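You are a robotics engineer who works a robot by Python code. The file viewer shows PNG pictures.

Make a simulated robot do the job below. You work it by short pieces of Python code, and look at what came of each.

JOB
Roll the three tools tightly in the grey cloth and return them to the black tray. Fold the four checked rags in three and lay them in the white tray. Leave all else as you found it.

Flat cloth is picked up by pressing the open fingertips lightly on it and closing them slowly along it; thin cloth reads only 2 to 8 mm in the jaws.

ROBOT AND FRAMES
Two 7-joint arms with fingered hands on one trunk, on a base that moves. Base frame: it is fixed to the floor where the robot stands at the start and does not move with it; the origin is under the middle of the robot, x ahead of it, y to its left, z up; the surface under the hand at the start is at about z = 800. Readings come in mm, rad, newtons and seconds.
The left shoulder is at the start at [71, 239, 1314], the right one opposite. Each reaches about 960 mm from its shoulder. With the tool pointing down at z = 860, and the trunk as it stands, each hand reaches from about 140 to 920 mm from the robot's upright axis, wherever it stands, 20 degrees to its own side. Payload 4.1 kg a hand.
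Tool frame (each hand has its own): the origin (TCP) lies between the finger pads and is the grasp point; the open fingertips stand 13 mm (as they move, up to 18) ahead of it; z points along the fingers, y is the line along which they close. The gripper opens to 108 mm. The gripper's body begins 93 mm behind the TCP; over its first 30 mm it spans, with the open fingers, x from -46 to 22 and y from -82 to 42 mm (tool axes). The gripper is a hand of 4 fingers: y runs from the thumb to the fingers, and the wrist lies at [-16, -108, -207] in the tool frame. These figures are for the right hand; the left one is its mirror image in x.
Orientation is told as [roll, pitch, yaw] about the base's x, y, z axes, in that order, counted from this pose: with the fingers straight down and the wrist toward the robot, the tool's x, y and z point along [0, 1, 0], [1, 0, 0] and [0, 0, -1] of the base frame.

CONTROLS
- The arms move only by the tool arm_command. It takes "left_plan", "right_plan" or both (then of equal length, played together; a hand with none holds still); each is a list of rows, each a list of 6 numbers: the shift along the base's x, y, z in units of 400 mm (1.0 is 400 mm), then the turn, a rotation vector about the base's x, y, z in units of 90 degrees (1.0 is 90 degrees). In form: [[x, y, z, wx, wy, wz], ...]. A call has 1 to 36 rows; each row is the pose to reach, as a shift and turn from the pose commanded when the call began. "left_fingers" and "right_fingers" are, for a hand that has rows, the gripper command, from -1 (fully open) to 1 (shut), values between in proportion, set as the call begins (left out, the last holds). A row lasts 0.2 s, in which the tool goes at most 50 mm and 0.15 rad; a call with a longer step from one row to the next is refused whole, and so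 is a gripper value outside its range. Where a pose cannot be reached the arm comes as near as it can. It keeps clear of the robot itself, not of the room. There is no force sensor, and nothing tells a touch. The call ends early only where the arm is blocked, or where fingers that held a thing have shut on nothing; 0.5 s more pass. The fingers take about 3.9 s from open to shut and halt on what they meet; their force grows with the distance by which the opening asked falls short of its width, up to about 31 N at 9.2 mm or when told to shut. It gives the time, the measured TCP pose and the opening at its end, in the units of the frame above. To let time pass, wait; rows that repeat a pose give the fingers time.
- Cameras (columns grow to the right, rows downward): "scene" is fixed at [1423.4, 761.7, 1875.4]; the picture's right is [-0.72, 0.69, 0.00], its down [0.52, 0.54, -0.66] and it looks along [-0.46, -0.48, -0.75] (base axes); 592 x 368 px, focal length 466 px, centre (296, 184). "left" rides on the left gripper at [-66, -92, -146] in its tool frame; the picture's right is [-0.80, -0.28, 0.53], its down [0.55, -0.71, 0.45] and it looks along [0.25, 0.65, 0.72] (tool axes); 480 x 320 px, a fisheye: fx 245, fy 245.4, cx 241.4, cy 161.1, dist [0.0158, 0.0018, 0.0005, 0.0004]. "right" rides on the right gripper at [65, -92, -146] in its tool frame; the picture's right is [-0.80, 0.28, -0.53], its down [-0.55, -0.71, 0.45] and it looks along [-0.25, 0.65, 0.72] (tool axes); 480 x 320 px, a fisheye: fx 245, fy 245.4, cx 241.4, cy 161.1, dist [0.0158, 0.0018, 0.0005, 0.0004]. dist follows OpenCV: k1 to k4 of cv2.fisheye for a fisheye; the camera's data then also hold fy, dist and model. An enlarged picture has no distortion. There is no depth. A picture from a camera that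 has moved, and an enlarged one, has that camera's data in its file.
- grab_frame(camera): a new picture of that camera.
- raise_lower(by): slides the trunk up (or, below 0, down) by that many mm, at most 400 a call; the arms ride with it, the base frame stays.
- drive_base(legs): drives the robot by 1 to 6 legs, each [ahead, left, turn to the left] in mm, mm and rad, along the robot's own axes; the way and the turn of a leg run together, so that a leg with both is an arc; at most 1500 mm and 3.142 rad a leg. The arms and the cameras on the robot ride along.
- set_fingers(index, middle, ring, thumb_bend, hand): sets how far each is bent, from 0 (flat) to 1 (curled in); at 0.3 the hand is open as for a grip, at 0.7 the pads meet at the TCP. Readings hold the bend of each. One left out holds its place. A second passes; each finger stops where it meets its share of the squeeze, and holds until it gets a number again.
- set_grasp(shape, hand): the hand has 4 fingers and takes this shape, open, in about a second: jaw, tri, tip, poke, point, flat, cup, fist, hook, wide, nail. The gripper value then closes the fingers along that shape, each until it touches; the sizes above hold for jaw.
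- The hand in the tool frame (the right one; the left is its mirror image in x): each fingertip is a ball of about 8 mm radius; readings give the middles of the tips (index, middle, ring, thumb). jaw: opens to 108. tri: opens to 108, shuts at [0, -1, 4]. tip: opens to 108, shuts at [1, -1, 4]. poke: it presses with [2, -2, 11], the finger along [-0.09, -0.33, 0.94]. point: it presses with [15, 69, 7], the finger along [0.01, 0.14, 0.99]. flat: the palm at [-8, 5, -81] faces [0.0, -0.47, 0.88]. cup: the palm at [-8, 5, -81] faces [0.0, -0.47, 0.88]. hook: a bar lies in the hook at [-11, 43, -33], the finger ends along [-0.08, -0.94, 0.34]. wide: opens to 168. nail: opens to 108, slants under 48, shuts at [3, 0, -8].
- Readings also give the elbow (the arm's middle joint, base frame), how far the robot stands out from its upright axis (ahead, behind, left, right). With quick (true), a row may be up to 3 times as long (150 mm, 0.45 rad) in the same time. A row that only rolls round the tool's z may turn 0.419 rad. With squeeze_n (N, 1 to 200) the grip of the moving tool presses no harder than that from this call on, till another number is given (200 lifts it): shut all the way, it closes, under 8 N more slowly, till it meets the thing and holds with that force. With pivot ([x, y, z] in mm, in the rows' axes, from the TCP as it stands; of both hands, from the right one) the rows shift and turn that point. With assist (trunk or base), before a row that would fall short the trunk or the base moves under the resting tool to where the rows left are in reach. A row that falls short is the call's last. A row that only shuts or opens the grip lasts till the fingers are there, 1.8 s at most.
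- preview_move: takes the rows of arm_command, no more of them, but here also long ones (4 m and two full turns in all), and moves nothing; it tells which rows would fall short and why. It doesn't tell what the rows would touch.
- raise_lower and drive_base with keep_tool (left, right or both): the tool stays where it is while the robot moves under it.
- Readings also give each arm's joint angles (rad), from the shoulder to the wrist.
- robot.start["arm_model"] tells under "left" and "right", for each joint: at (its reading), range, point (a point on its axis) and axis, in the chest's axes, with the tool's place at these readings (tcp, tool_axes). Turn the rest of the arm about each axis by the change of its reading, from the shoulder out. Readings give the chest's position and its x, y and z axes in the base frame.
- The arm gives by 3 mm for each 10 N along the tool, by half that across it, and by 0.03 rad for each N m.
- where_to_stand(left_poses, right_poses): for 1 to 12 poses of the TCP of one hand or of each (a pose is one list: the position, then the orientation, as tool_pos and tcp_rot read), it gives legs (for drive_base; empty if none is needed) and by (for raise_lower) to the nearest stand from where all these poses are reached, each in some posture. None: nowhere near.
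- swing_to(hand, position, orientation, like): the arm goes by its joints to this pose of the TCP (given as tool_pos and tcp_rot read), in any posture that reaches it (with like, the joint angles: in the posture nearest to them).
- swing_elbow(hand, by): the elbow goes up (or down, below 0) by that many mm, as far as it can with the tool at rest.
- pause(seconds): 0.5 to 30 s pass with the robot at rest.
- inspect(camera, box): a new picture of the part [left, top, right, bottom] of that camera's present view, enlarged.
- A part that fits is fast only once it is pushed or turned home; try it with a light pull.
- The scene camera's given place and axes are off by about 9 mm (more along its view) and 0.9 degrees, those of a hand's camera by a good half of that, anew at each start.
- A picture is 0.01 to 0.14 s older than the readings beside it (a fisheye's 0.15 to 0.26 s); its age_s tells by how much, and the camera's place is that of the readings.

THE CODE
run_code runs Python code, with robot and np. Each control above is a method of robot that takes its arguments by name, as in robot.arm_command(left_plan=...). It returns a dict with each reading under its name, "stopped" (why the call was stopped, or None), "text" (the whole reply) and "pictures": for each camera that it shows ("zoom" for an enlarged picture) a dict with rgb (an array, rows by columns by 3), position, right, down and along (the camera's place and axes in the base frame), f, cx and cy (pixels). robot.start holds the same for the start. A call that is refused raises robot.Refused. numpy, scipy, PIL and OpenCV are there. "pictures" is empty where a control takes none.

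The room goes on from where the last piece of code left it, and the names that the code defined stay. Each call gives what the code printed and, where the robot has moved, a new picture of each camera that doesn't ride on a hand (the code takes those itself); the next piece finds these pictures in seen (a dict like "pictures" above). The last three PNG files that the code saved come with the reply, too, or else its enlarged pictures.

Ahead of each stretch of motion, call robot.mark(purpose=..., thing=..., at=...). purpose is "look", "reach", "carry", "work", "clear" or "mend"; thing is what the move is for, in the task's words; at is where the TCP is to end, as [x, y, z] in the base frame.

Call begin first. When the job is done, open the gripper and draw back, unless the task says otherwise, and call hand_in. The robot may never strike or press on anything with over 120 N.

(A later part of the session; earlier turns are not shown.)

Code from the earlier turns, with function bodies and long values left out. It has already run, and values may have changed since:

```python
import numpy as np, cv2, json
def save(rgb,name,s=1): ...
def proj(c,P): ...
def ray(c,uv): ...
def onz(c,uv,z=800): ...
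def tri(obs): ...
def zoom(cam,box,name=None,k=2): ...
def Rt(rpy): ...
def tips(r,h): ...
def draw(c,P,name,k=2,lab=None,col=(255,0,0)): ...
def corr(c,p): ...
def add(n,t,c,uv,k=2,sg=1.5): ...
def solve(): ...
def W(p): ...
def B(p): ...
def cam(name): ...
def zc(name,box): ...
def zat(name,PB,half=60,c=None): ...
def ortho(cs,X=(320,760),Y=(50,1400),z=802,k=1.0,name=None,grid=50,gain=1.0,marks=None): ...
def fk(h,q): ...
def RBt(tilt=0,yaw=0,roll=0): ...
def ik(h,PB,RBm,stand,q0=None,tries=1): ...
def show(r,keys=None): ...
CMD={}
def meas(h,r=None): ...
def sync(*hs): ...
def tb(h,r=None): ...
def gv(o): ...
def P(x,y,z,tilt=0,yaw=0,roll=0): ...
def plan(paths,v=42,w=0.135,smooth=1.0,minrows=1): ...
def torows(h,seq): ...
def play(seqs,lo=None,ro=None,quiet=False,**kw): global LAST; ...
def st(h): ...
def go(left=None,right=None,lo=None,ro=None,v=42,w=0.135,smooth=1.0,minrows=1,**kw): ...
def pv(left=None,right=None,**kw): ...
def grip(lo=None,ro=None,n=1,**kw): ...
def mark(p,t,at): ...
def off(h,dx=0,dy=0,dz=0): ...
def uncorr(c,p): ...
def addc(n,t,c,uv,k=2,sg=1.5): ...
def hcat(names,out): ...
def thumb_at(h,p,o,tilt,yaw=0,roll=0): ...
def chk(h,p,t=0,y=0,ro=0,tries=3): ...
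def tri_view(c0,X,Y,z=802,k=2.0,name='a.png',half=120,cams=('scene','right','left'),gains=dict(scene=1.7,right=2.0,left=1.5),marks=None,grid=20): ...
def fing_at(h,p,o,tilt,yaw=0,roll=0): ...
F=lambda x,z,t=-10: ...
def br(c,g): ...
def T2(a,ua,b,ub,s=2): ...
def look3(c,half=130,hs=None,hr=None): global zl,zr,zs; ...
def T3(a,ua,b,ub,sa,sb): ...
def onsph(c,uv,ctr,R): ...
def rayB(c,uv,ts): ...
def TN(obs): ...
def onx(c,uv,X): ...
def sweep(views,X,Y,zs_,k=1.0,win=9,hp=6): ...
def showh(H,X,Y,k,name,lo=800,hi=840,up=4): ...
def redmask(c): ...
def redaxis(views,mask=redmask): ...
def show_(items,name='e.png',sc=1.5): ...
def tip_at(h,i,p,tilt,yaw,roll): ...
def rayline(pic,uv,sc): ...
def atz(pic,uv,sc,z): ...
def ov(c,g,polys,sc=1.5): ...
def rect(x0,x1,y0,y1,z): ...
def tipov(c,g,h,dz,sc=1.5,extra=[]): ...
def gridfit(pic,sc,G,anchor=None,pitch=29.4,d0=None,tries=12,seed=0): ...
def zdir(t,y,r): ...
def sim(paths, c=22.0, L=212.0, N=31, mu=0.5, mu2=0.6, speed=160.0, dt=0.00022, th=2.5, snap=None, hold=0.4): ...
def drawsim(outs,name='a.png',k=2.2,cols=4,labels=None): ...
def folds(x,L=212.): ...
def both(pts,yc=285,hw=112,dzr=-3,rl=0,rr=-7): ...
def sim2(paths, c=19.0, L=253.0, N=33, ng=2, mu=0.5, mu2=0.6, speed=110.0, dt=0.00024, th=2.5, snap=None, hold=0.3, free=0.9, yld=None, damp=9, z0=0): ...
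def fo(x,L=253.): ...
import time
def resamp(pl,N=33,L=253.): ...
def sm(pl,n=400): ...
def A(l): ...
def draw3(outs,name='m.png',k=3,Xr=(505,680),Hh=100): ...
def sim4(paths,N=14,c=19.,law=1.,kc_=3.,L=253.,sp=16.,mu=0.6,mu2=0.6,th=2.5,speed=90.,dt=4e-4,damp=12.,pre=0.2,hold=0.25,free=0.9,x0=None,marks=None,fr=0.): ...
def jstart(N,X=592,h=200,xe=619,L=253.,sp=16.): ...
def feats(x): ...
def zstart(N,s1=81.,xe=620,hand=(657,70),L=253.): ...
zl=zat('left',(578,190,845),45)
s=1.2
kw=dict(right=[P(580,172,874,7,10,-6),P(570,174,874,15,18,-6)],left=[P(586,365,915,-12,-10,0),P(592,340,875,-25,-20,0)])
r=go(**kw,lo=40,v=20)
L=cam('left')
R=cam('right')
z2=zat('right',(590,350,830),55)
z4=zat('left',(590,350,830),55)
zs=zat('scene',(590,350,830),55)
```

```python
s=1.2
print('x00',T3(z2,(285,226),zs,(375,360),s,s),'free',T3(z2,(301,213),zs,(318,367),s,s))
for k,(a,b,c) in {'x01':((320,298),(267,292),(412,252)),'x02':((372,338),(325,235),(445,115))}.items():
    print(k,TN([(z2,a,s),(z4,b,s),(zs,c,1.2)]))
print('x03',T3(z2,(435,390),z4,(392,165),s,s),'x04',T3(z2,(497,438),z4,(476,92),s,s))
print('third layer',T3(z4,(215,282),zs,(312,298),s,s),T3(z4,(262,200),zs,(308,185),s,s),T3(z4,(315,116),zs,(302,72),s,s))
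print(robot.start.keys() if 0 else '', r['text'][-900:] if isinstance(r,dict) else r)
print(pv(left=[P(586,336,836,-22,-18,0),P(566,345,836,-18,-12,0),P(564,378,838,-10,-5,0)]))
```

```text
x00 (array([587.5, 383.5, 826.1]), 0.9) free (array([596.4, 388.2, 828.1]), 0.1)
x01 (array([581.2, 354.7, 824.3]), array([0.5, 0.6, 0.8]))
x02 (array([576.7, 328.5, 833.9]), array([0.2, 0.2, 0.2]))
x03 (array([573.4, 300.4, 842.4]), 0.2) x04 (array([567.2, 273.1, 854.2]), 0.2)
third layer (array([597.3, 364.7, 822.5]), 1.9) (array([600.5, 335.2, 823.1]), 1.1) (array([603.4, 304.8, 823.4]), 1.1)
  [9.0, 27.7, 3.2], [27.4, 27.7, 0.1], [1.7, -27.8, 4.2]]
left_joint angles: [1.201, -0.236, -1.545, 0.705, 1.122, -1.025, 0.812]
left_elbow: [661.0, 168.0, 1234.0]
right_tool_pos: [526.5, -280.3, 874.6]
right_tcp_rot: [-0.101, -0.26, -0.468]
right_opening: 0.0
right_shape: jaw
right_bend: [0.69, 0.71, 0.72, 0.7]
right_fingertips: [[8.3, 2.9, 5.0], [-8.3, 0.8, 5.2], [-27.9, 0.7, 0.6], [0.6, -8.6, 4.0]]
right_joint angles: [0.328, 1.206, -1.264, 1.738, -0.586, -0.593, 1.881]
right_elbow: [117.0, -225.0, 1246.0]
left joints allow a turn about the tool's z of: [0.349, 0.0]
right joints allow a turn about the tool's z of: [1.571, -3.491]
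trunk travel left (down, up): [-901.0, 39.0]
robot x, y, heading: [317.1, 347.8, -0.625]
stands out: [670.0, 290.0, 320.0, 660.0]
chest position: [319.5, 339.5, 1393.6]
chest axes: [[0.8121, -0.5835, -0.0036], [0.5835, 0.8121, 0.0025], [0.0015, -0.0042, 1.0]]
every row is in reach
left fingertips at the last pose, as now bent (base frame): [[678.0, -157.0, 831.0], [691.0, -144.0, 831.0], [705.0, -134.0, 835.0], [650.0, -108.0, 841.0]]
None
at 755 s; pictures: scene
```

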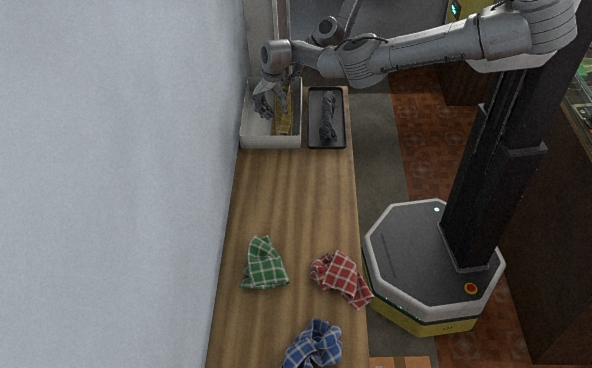

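```python
kw=dict(left=[P(588,320,858,-22,-17,0),P(582,314,843,-21,-15,0)])
print(pv(**kw))
r=go(**kw,v=20)
kw=dict(left=[P(568,318,840,-19,-11,0),P(560,330,840,-17,-7,0)])
r=go(**kw,lo=18,v=8)
L=cam('left'); R=cam('right')
z2=zat('right',(575,360,835),50); z4=zat('left',(575,360,835),50); zs=zat('scene',(575,360,835),50)
show_([(L,1.6),(R,2.2)],'a.png',1.5)
show_([(z2,2.3),(z4,1.6),(zs,1.8)],'b.png',1.2)
```

```text
left hand would fall short: row 2, 3 (row 2: the arm would meet the robot's body; short by 20.0 mm and 0.052 rad; the last pose is in reach with the trunk moved by -150.0 mm; with assist the robot looks for a place from which the rows are in reach)
left fingertips at the last pose, as now bent (base frame): [[639.0, -214.0, 831.0], [654.0, -205.0, 832.0], [671.0, -197.0, 835.0], [622.0, -164.0, 852.0]]
None
t756.2 left [589.3 331.2 868.4] err [ 7.3 17.2 25.4] tilt -23.0 yaw -17.8 roll 0.3 open 39.6 tips [[609.4, 315.7, 854.2], [615.2, 332.4, 854.7], [622.0, 349.5, 857.6], [563.9, 341.2, 875.4]]
t758.6 left [567.8 347.3 865.7] err [ 7.8 17.3 25.7] tilt -19.1 yaw -9.7 roll 0.6 open 18.9 tips [[580.6, 335.5, 855.9], [583.7, 354.0, 856.9], [588.6, 371.3, 859.4], [550.8, 350.4, 868.6]]
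at 759 s; pictures: scene, a.png, b.png
```

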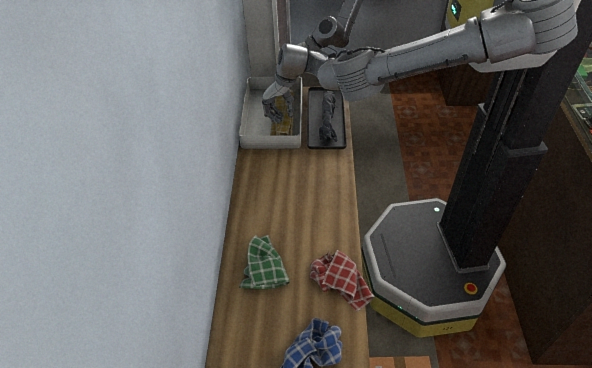

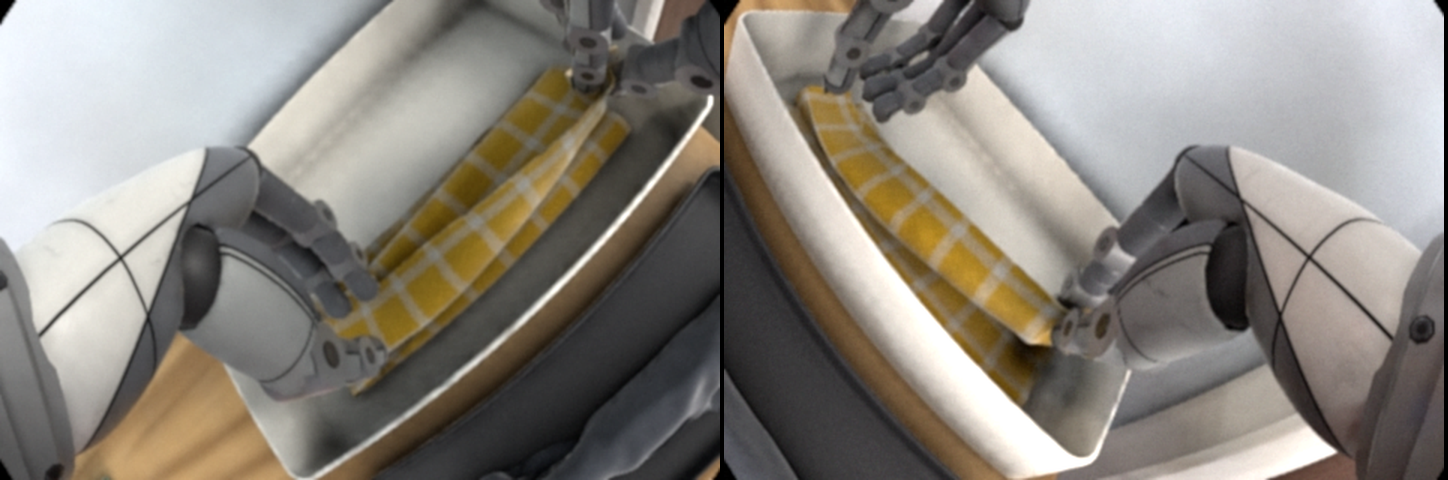

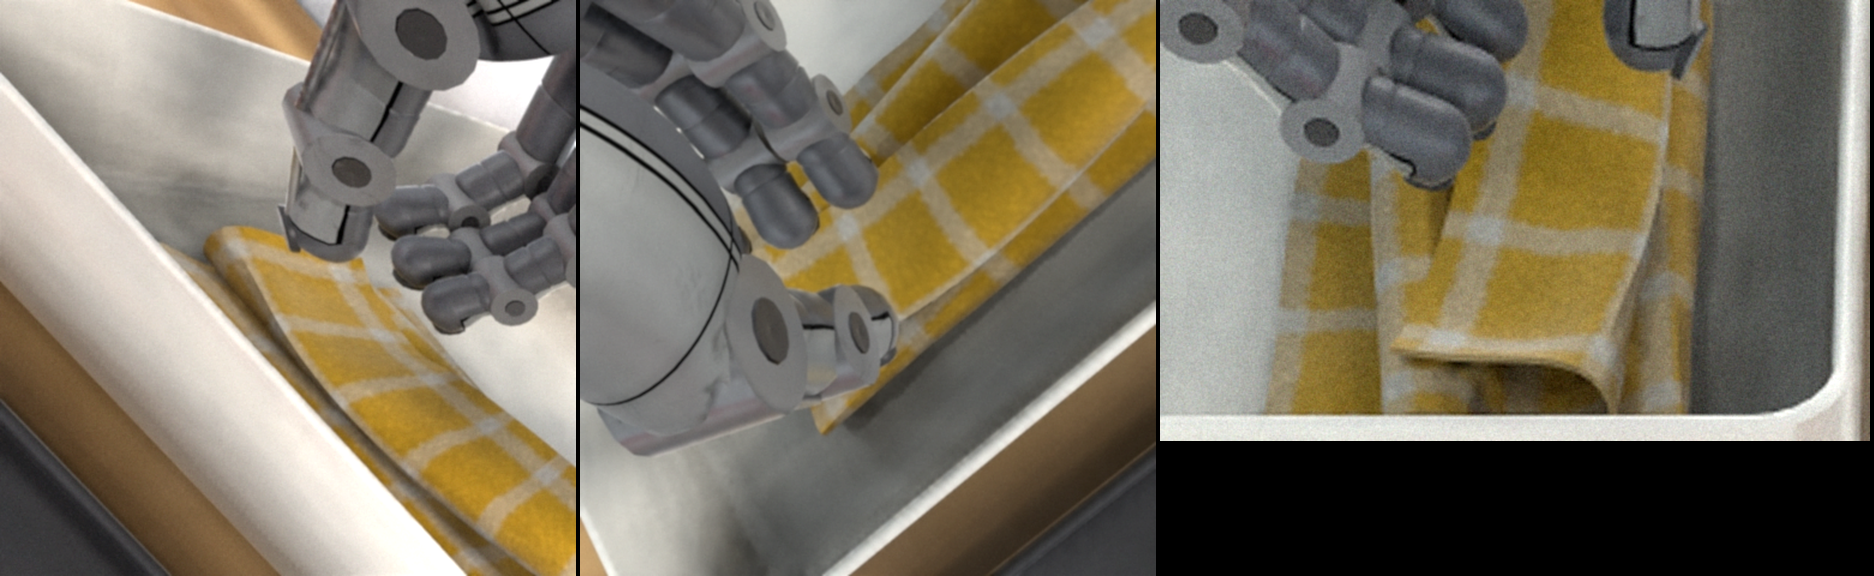

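```python
sync('left')
for t,y,ro in ((-12,-5,0),(-15,0,0),(-8,-10,0),(-18,5,0)):
    print(t,y,ro); pv(left=[P(584,325,860,t,y,ro),P(586,312,838,t,y,ro),P(562,325,836,t,y,ro),P(560,376,842,t,y,ro)])
```

```text
-12 -5 0
every row is in reach
left fingertips at the last pose, as now bent (base frame): [[665.0, -148.0, 835.0], [679.0, -136.0, 835.0], [694.0, -125.0, 838.0], [651.0, -117.0, 843.0]]
-15 0 0
every row is in reach
left fingertips at the last pose, as now bent (base frame): [[667.0, -147.0, 834.0], [679.0, -134.0, 834.0], [693.0, -122.0, 838.0], [650.0, -118.0, 843.0]]
-8 -10 0
every row is in reach
left fingertips at the last pose, as now bent (base frame): [[664.0, -148.0, 836.0], [679.0, -138.0, 836.0], [694.0, -128.0, 840.0], [652.0, -116.0, 841.0]]
-18 5 0
left hand would fall short: row 3 (row 3: the arm would meet the robot's body; short by 4.0 mm and 0.017 rad; another posture of the arm reaches the last pose; with assist the robot looks for a place from which the rows are in reach)
left fingertips at the last pose, as now bent (base frame): [[668.0, -146.0, 833.0], [679.0, -133.0, 833.0], [692.0, -120.0, 837.0], [649.0, -119.0, 844.0]]
at 759 s; pictures: scene
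```

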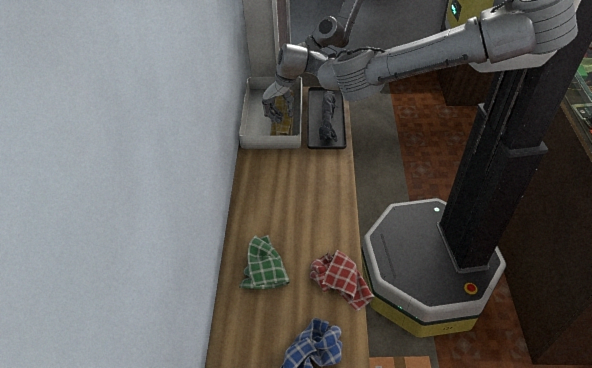

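```python
_play0=play
def play(seqs,lo=None,ro=None,quiet=False,tol=7,**kw):
    r=_play0(seqs,lo,ro,quiet,**kw)
    bad=[h for h in seqs if np.linalg.norm(meas(h)[0]-CMD[h][0])>tol]
    if bad:
        print(r['text'][:400]); sync(*bad); raise RuntimeError('fell short '+str(bad))
    return r
r=go(left=[P(570,325,868,-14,-4,0),P(570,312,862,-14,-3,0)],lo=44,v=12,minrows=5)
r=go(left=[P(570,311,842,-14,-3,0)],v=15)
zs0=zat('scene',(575,340,835),50); zr0=zat('right',(575,330,835),50)
r=go(left=[P(566,315,838,-13,-3,0),P(562,324,837,-12,-3,0)],lo=16,v=3)
L=cam('left'); R=cam('right')
z2=zat('right',(575,360,835),50); z4=zat('left',(575,360,835),50); zs=zat('scene',(575,360,835),50)
show_([(zr0,2.3),(zs0,1.8)],'a.png',1.0)
show_([(z2,2.3),(z4,1.6),(zs,1.8)],'b.png',1.2)
```

```text
t760.1 left [570.6 312.3 862.1] err [0.6 0.3 0.1] tilt -13.8 yaw -3.0 roll 0.0 open 42.6 tips [[598.5, 302.3, 850.8], [598.2, 320.0, 851.1], [600.4, 338.2, 854.8], [541.9, 315.2, 866.8]]
t761.2 left [570.  311.1 841.5] err [-0.   0.1 -0.5] tilt -13.8 yaw -3.0 roll 0.0 open 42.6 tips [[597.9, 301.1, 830.2], [597.6, 318.7, 830.5], [599.9, 336.9, 834.2], [541.3, 314.0, 846.2]]
t763.4 left [562.  324.3 836.4] err [ 0.   0.3 -0.6] tilt -12.0 yaw -3.0 roll -0.3 open 11.1 tips [[569.4, 316.4, 830.9], [572.8, 333.7, 831.6], [571.5, 351.5, 834.9], [551.8, 324.3, 836.2]]
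at 763 s; pictures: scene, a.png, b.png
```

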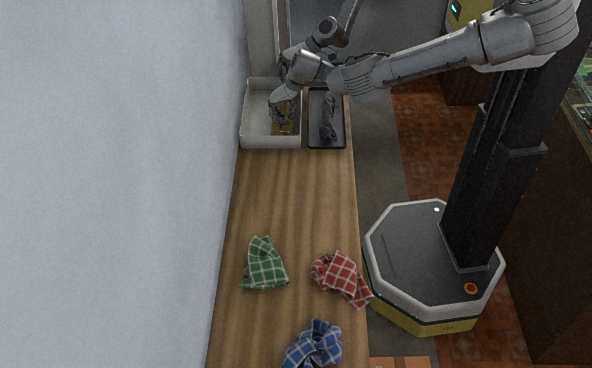

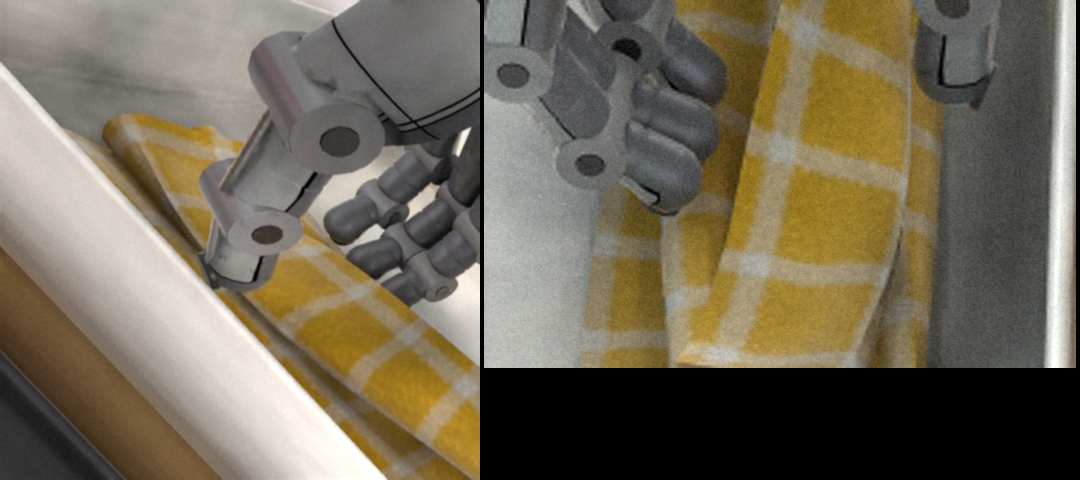

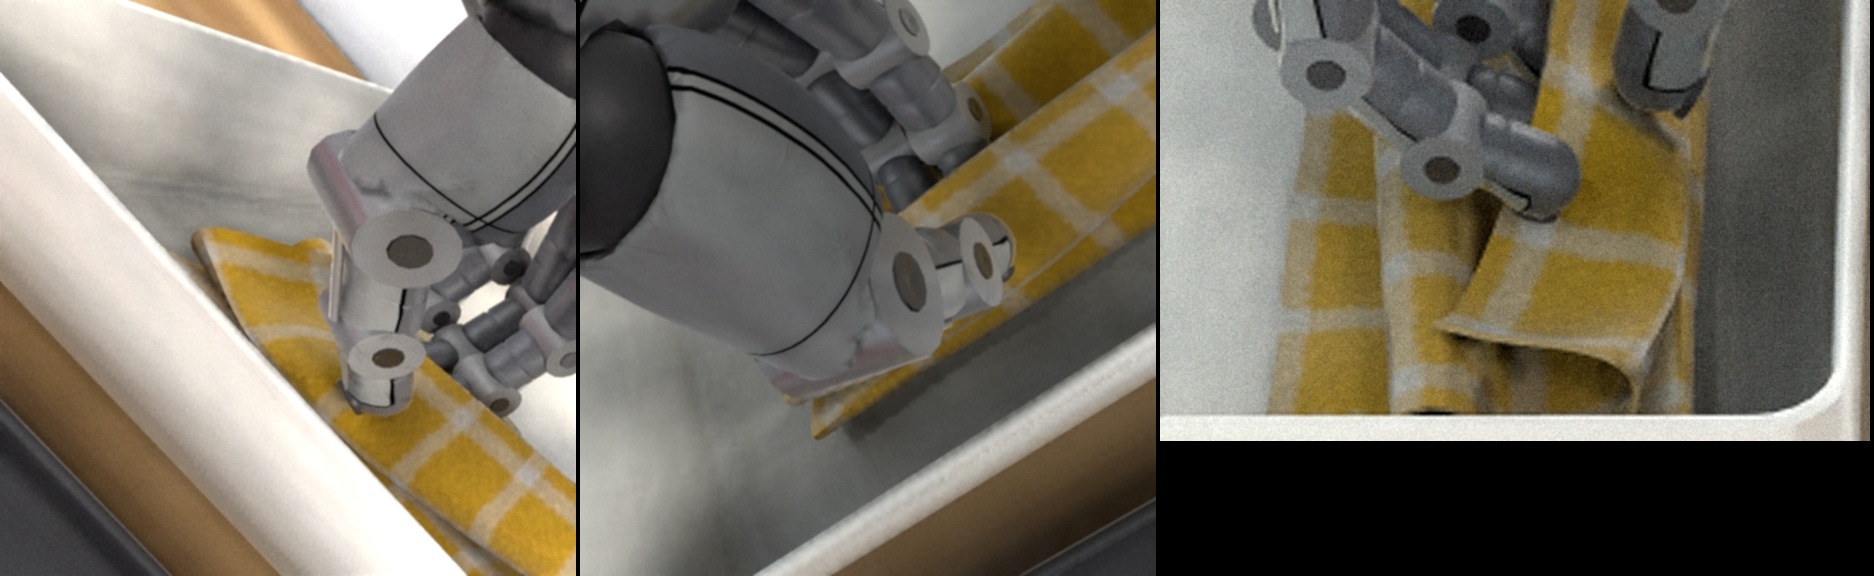

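```python
r=robot.set_fingers(ring=0.5,hand='left'); LAST=r; print(r['left_bend'],r['left_fingertips'])
r=go(left=[P(561,345,836,-12,-3,0),P(562,372,838,-10,-2,0)],v=8)
z2=zat('right',(575,370,835),50); z4=zat('left',(575,370,835),50); zs=zat('scene',(575,370,835),50)
show_([(z2,2.3),(z4,1.6),(zs,1.8)],'b.png',1.2)
```

```text
[0.7, 0.67, 0.62, 0.65] [[-7.5, 8.8, 3.8], [10.3, 12.6, 3.5], [27.0, 19.8, -0.6], [-1.3, -11.7, 1.7]]
t766.9 left [561.4 372.  837.9] err [-0.6  0.  -0.1] tilt -10.0 yaw -2.1 roll 0.0 open 7.5 tips [[569.1, 364.2, 832.6], [573.5, 381.9, 832.3], [596.7, 398.7, 831.5], [549.5, 371.1, 838.3]]
at 767 s; pictures: scene, b.png
```

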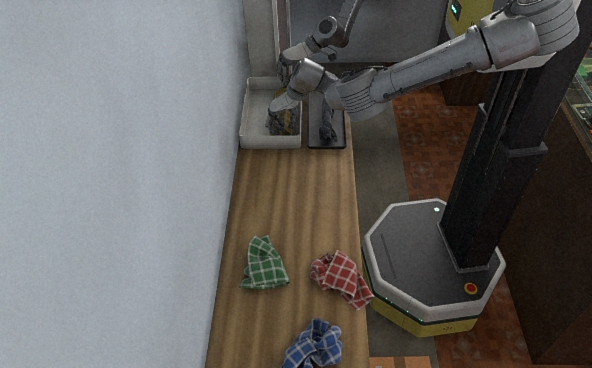

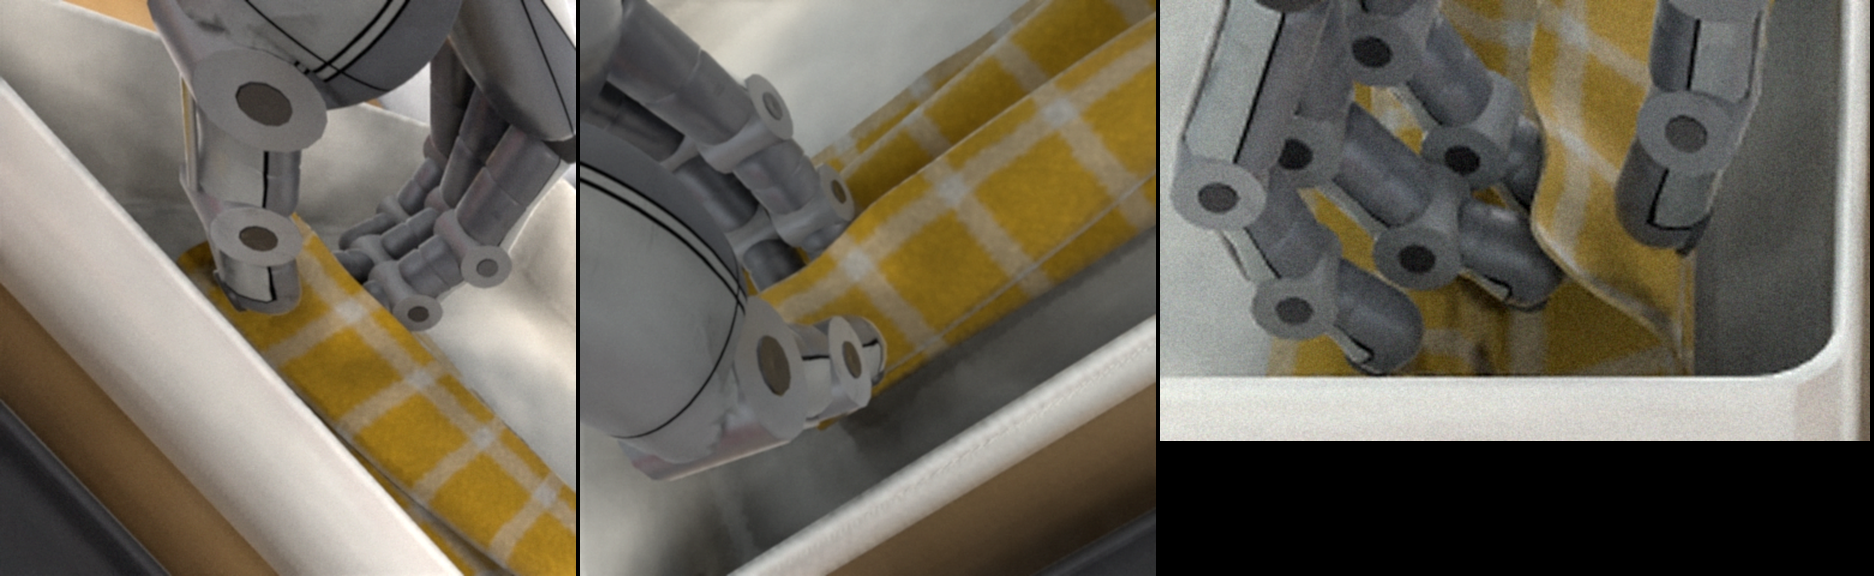

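```python
r=go(left=[P(561,376,838,-10,-2,0)],v=8)
r=grip(lo=0,squeeze_n=11)
zs=zat('scene',(575,370,835),50); z2=zat('right',(575,370,835),50)
show_([(z2,2.3),(zs,1.8)],'b.png',1.0)
t0=time.time()
cands={
'a':[(657,70,8),(675,50,8),(655,55,8),(625,55,8),(600,42,8),(582,25,8)],
'b':[(657,70,8),(680,42,8),(650,45,8),(620,42,8),(598,32,8),(582,22,8)],
'c':[(657,70,8),(675,50,8),(650,56,12),(625,55,18),(603,45,22),(586,30,22)],
'd':[(657,70,8),(662,58,8),(640,56,8),(615,50,8),(597,38,8),(582,24,8)],
'e':[(657,70,8),(685,35,0),(660,45,5),(630,52,10),(603,42,12),(582,24,12)],
'f':[(657,70,8),(668,55,8),(640,42,8),(615,34,8),(597,28,8),(580,22,8)]}
for c in (11,13,16):
    out=sim4([A(v) for v in cands.values()],N=14,c=c,law=1,kc_=4,x0=zstart(14),marks=[2,3],speed=70)
    for b,k in enumerate(cands): print(c,k,[np.round(feats(o[b])).astype(int).tolist() for o in out[-2:]])
    if c==13: draw3(out,'m.png',Xr=(505,700),k=2.6)
print(time.time()-t0)
```

```text
t767.9 left [561.2 376.5 838.2] err [0.2 0.5 0.2] tilt -9.9 yaw -2.2 roll -0.0 open 7.5 tips [[568.9, 368.7, 832.9], [573.4, 386.3, 832.6], [596.5, 403.1, 831.9], [549.3, 375.6, 838.5]]
t769.6 left [560.9 376.5 838. ] err [-0.1  0.5  0. ] tilt -10.0 yaw -2.1 roll 0.0 open 0.0 tips [[563.7, 368.0, 832.3], [563.3, 385.8, 832.7], [562.2, 404.0, 837.6], [551.7, 375.9, 835.6]]
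11 a [[619, 541, 638, 571, 78, 175], [619, 541, 638, 561, 78, 175]]
11 b [[621, 543, 639, 571, 78, 175], [621, 543, 640, 562, 78, 175]]
11 c [[622, 544, 640, 574, 78, 175], [622, 544, 641, 563, 78, 175]]
11 d [[620, 542, 638, 571, 78, 175], [620, 542, 639, 562, 78, 175]]
11 e [[620, 542, 638, 571, 78, 175], [620, 542, 639, 562, 78, 175]]
11 f [[618, 540, 637, 569, 78, 175], [618, 540, 637, 560, 78, 175]]
13 a [[619, 541, 638, 572, 78, 175], [619, 542, 639, 561, 78, 175]]
13 b [[620, 542, 639, 572, 78, 175], [620, 543, 639, 562, 78, 175]]
13 c [[622, 544, 640, 575, 78, 175], [622, 544, 641, 564, 78, 175]]
13 d [[619, 541, 638, 573, 78, 175], [620, 542, 639, 562, 78, 175]]
13 e [[619, 541, 638, 572, 78, 175], [620, 542, 639, 561, 78, 175]]
13 f [[618, 540, 637, 571, 78, 175], [618, 540, 637, 560, 78, 175]]
16 a [[619, 541, 638, 574, 78, 175], [619, 541, 638, 561, 78, 175]]
16 b [[620, 542, 639, 574, 78, 175], [621, 543, 639, 562, 78, 175]]
16 c [[622, 544, 640, 576, 78, 175], [621, 544, 641, 563, 78, 175]]
16 d [[619, 541, 638, 574, 78, 175], [619, 541, 638, 561, 78, 175]]
16 e [[619, 541, 638, 574, 78, 175], [619, 541, 638, 561, 78, 175]]
16 f [[617, 539, 636, 573, 78, 175], [619, 541, 637, 560, 78, 175]]
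8.637837409973145
at 770 s; pictures: scene, b.png, m.png
```

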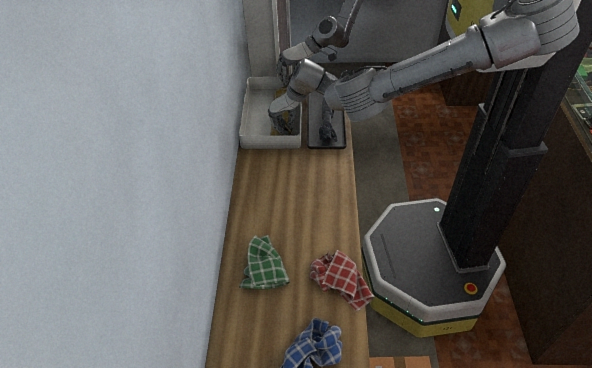

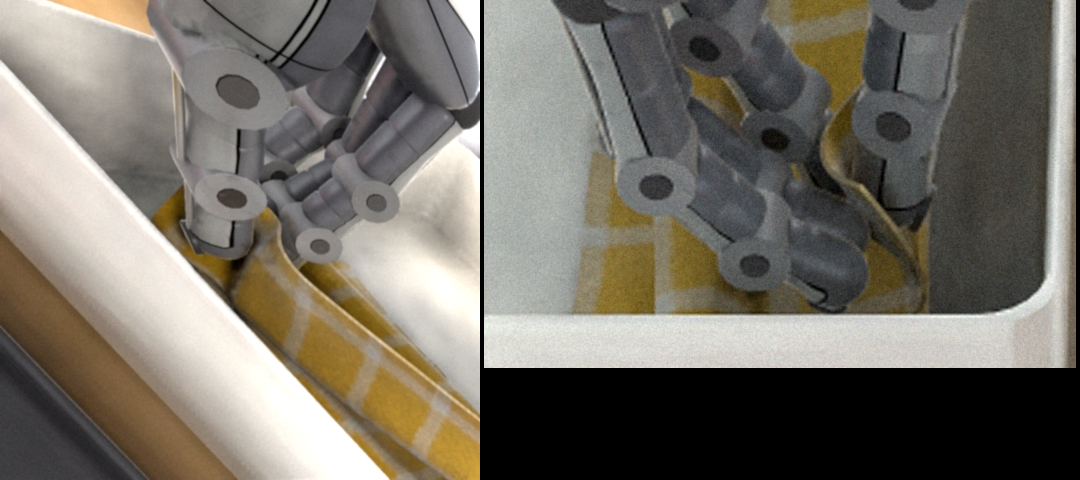

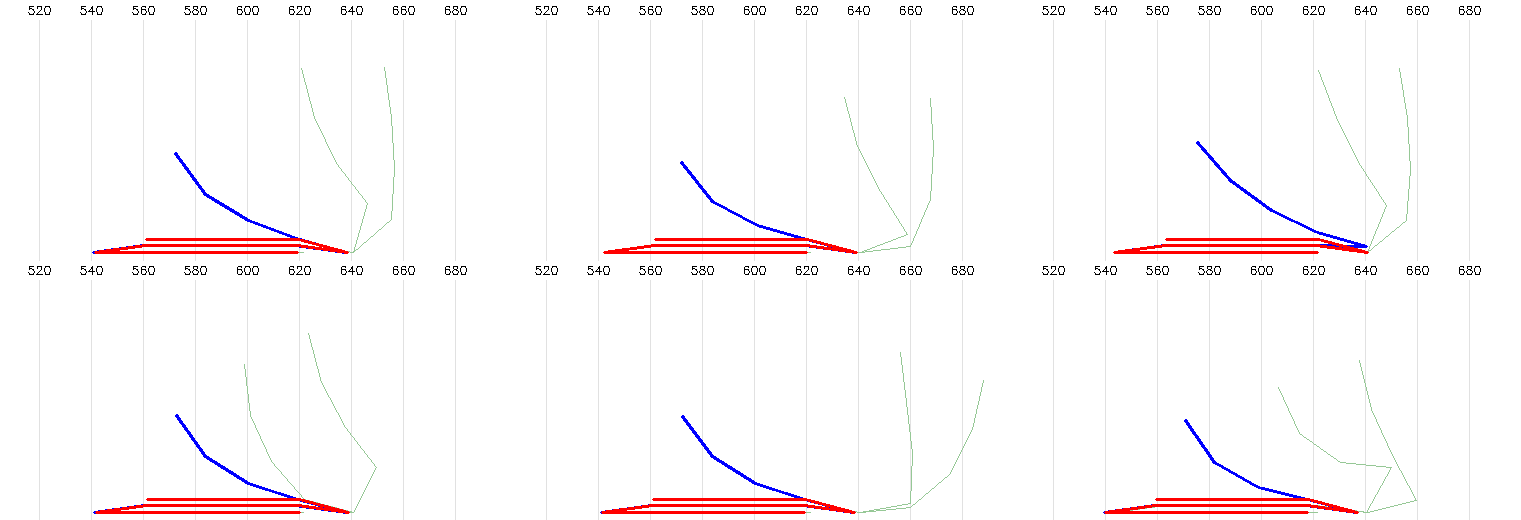

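```python
kw=both([(600,60,0),(635,72,5),(660,66,8),(675,50,8)],yc=279,hw=109,dzr=0,rr=-3)
pv(**kw)
r=go(**kw,v=13)
L=cam('left'); R=cam('right')
zs=zat('scene',(610,370,825),70)
show_([(L,1.6),(R,2.2)],'a.png',2)
z2=zat('right',(610,385,825),60); z3=zat('left',(610,175,825),60)
show_([(zs,1.8),(z2,2.3),(z3,1.7)],'b.png',1.2)
```

```text
every row is in reach
left fingertips at the last pose, as now bent (base frame): [[749.0, -213.0, 855.0], [762.0, -198.0, 854.0], [772.0, -183.0, 858.0], [745.0, -198.0, 854.0]]
right fingertips at the last pose, as now bent (base frame): [[606.0, -354.0, 855.0], [593.0, -365.0, 855.0], [579.0, -378.0, 861.0], [593.0, -351.0, 855.0]]
t772.6 left [675.7 387.2 860.2] err [ 0.7 -0.8  1.2] tilt 8.1 yaw -0.2 roll 0.1 open 0.0 tips [[680.5, 378.8, 855.7], [679.4, 396.6, 855.8], [676.2, 414.2, 860.0], [667.8, 386.3, 855.0]]
t772.6 right [675.6 171.  859.6] err [0.6 1.  0.6] tilt 7.8 yaw 0.1 roll -2.6 open 0.0 tips [[679.2, 179.1, 854.7], [677.0, 162.5, 854.9], [676.2, 143.1, 860.3], [667.6, 171.4, 854.4]]
at 773 s; pictures: scene, a.png, b.png
```

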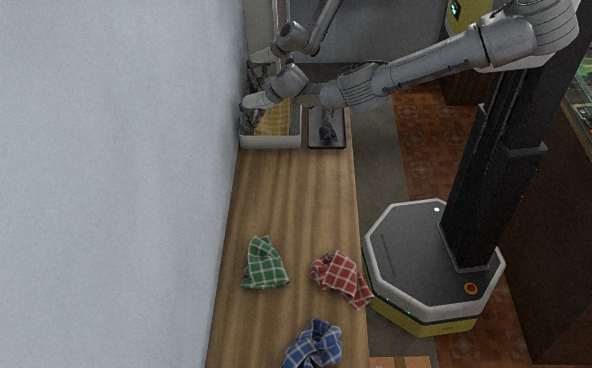

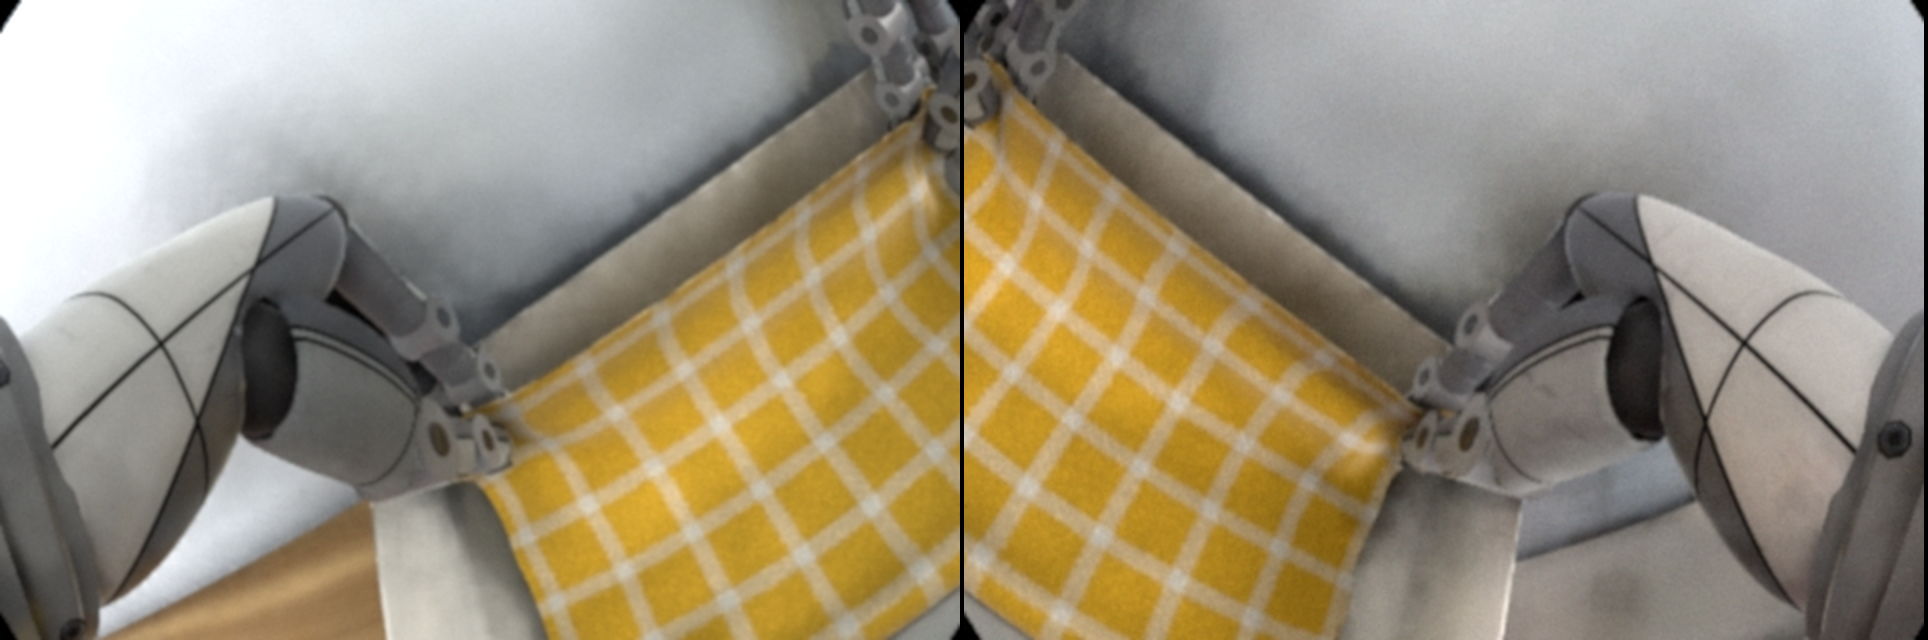

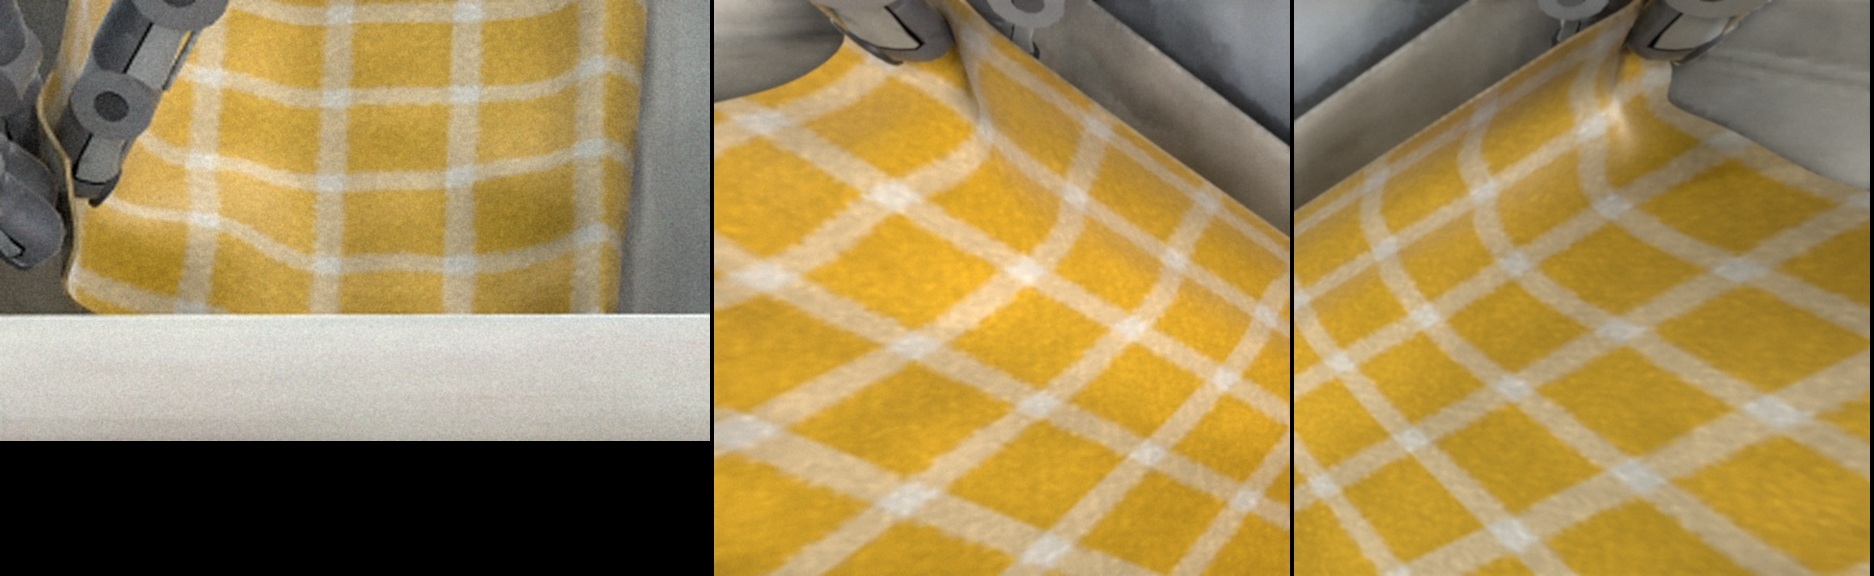

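```python
for a,b in zip([(735,263),(752,325),(783,381),(826,441),(875,506),(928,572)],[(1178,243),(1146,293),(1118,356),(1070,417),(1028,487),(982,560)]):
    print(T3(L,a,R,(b[0]-964,b[1]),2,2))
mark('work','yellow checked rag',(587,388,837))
kw=both([(652,55,10),(625,53,12),(603,43,12),(587,28,10)],yc=279,hw=109,dzr=0,rr=-3)
r=go(**kw,v=11)
L=cam('left'); R=cam('right')
zs=zat('scene',(600,370,825),60)
show_([(L,1.6),(R,2.2)],'a.png',2)
z2=zat('right',(600,385,825),50); z3=zat('left',(600,175,825),50)
show_([(zs,1.8),(z2,2.3),(z3,1.7)],'b.png',1.2)
```

```text
(array([668.8, 280. , 866.4]), 0.2)
(array([663. , 283.3, 840.2]), 0.7)
(array([649.7, 281.9, 814.8]), 0.3)
(array([620.3, 282.1, 812.4]), 0.0)
(array([591.2, 280.2, 809.2]), 0.4)
(array([561.6, 278.5, 815.2]), 0.6)
t775.2 left [586.6 387.8 837.1] err [-0.4 -0.2  0.1] tilt 10.1 yaw 0.0 roll -0.3 open 0.0 tips [[591.5, 379.4, 832.8], [590.4, 397.2, 832.8], [587.1, 414.8, 836.7], [578.8, 386.9, 831.7]]
t775.2 right [587.3 171.  837.6] err [0.3 1.  0.6] tilt 10.1 yaw -0.1 roll -2.8 open 0.0 tips [[591.1, 179.0, 832.8], [588.9, 162.4, 833.0], [587.8, 143.1, 838.5], [579.6, 171.4, 832.1]]
at 775 s; pictures: scene, a.png, b.png
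```

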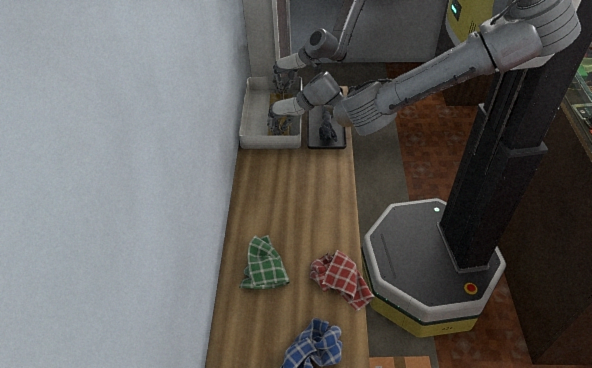

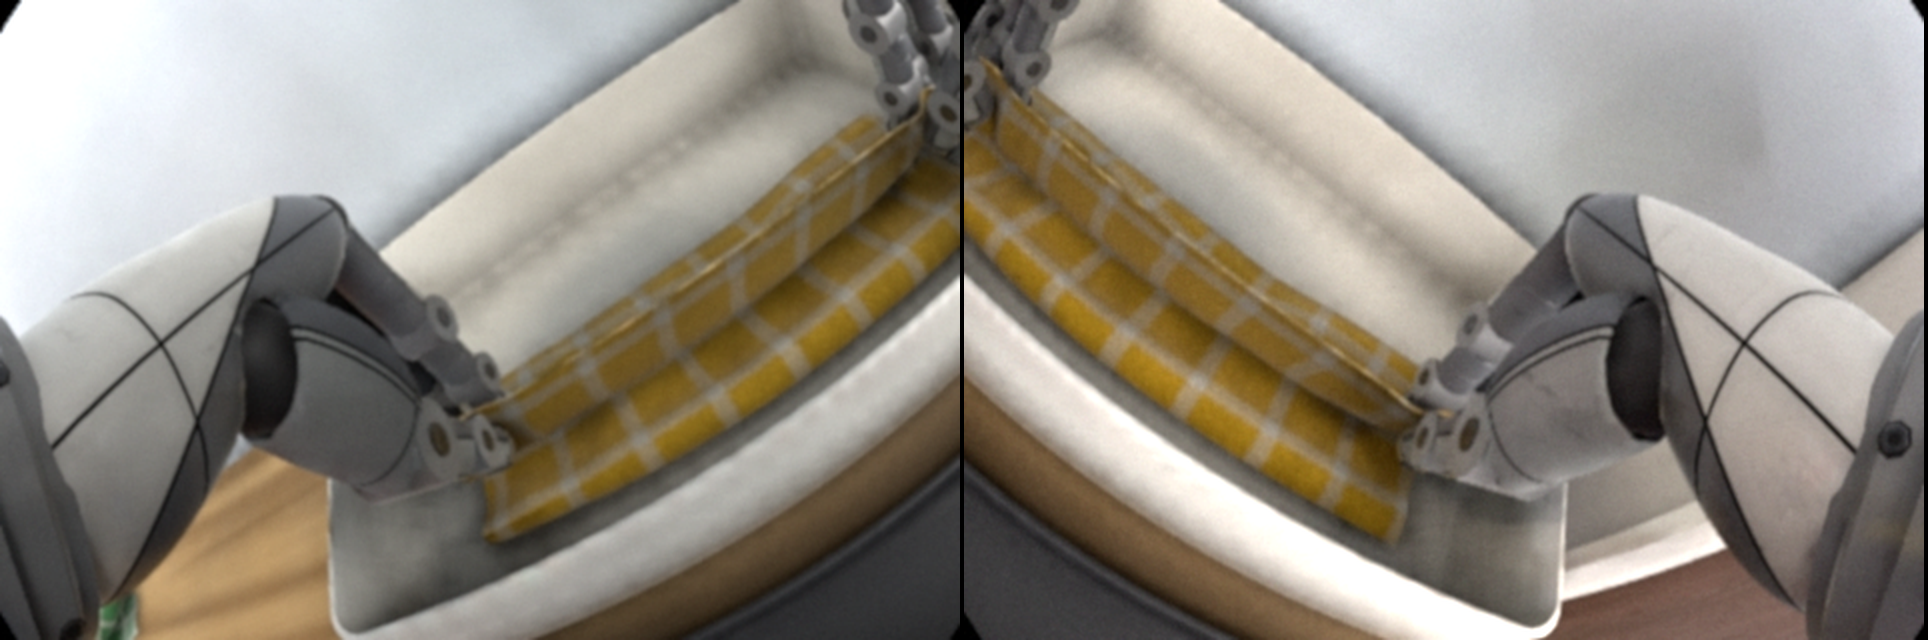

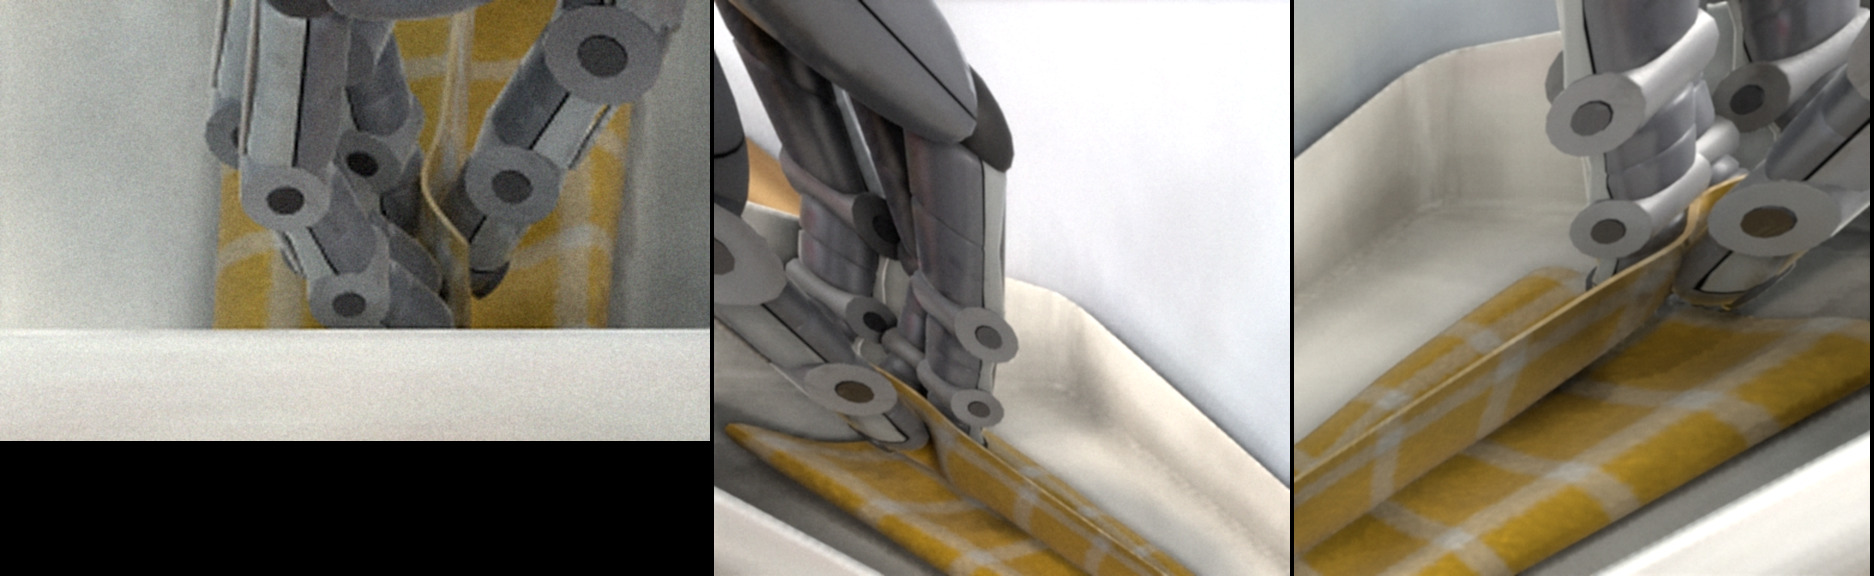

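```python
mark('clear','yellow checked rag',(587,390,935))
r=grip(lo=22,ro=22)
r=go(left=[P(587,388,870,10,0,0),P(587,392,935,6,0,0)],right=[P(587,170,870,10,0,-3),P(587,175,935,6,0,-3)],v=30)
L=cam('left'); R=cam('right')
show_([(L,1.6),(R,2.2)],'a.png',2)
o1=ortho([L],(500,730),(110,460),z=815,k=2.5,name='o1.png',gain=1.6)
z2=zat('right',(590,385,815),55); z3=zat('left',(590,175,815),55); zs=zat('scene',(590,350,815),60)
show_([(zs,1.8),(z2,2.3),(z3,1.7)],'b.png',1.2)
```

```text
t776.4 left [586.8 388.4 836.9] err [-0.2  0.4 -0.1] tilt 10.1 yaw 0.0 roll -0.2 open 21.9 tips [[606.6, 379.2, 835.7], [606.6, 398.5, 837.0], [605.3, 416.4, 840.3], [567.3, 389.1, 830.0]]
t776.4 right [587.3 169.6 837.8] err [ 0.3 -0.4  0.8] tilt 10.2 yaw 0.0 roll -2.9 open 22.5 tips [[606.9, 178.5, 836.5], [606.3, 160.8, 837.5], [605.2, 142.2, 842.0], [568.1, 168.9, 831.4]]
t778.0 left [586.8 391.8 935.1] err [-0.2 -0.2  0.1] tilt 6.1 yaw 0.0 roll -0.1 open 21.9 tips [[605.1, 382.9, 931.7], [606.6, 401.9, 933.9], [605.5, 419.8, 937.2], [566.9, 392.5, 929.6]]
t778.0 right [587.5 174.4 935.8] err [ 0.5 -0.6  0.8] tilt 6.0 yaw 0.3 roll -2.7 open 22.5 tips [[606.3, 182.2, 933.5], [606.5, 165.7, 934.1], [605.8, 147.0, 938.6], [567.9, 173.5, 930.9]]
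at 778 s; pictures: scene, a.png, o1.png, b.png
```

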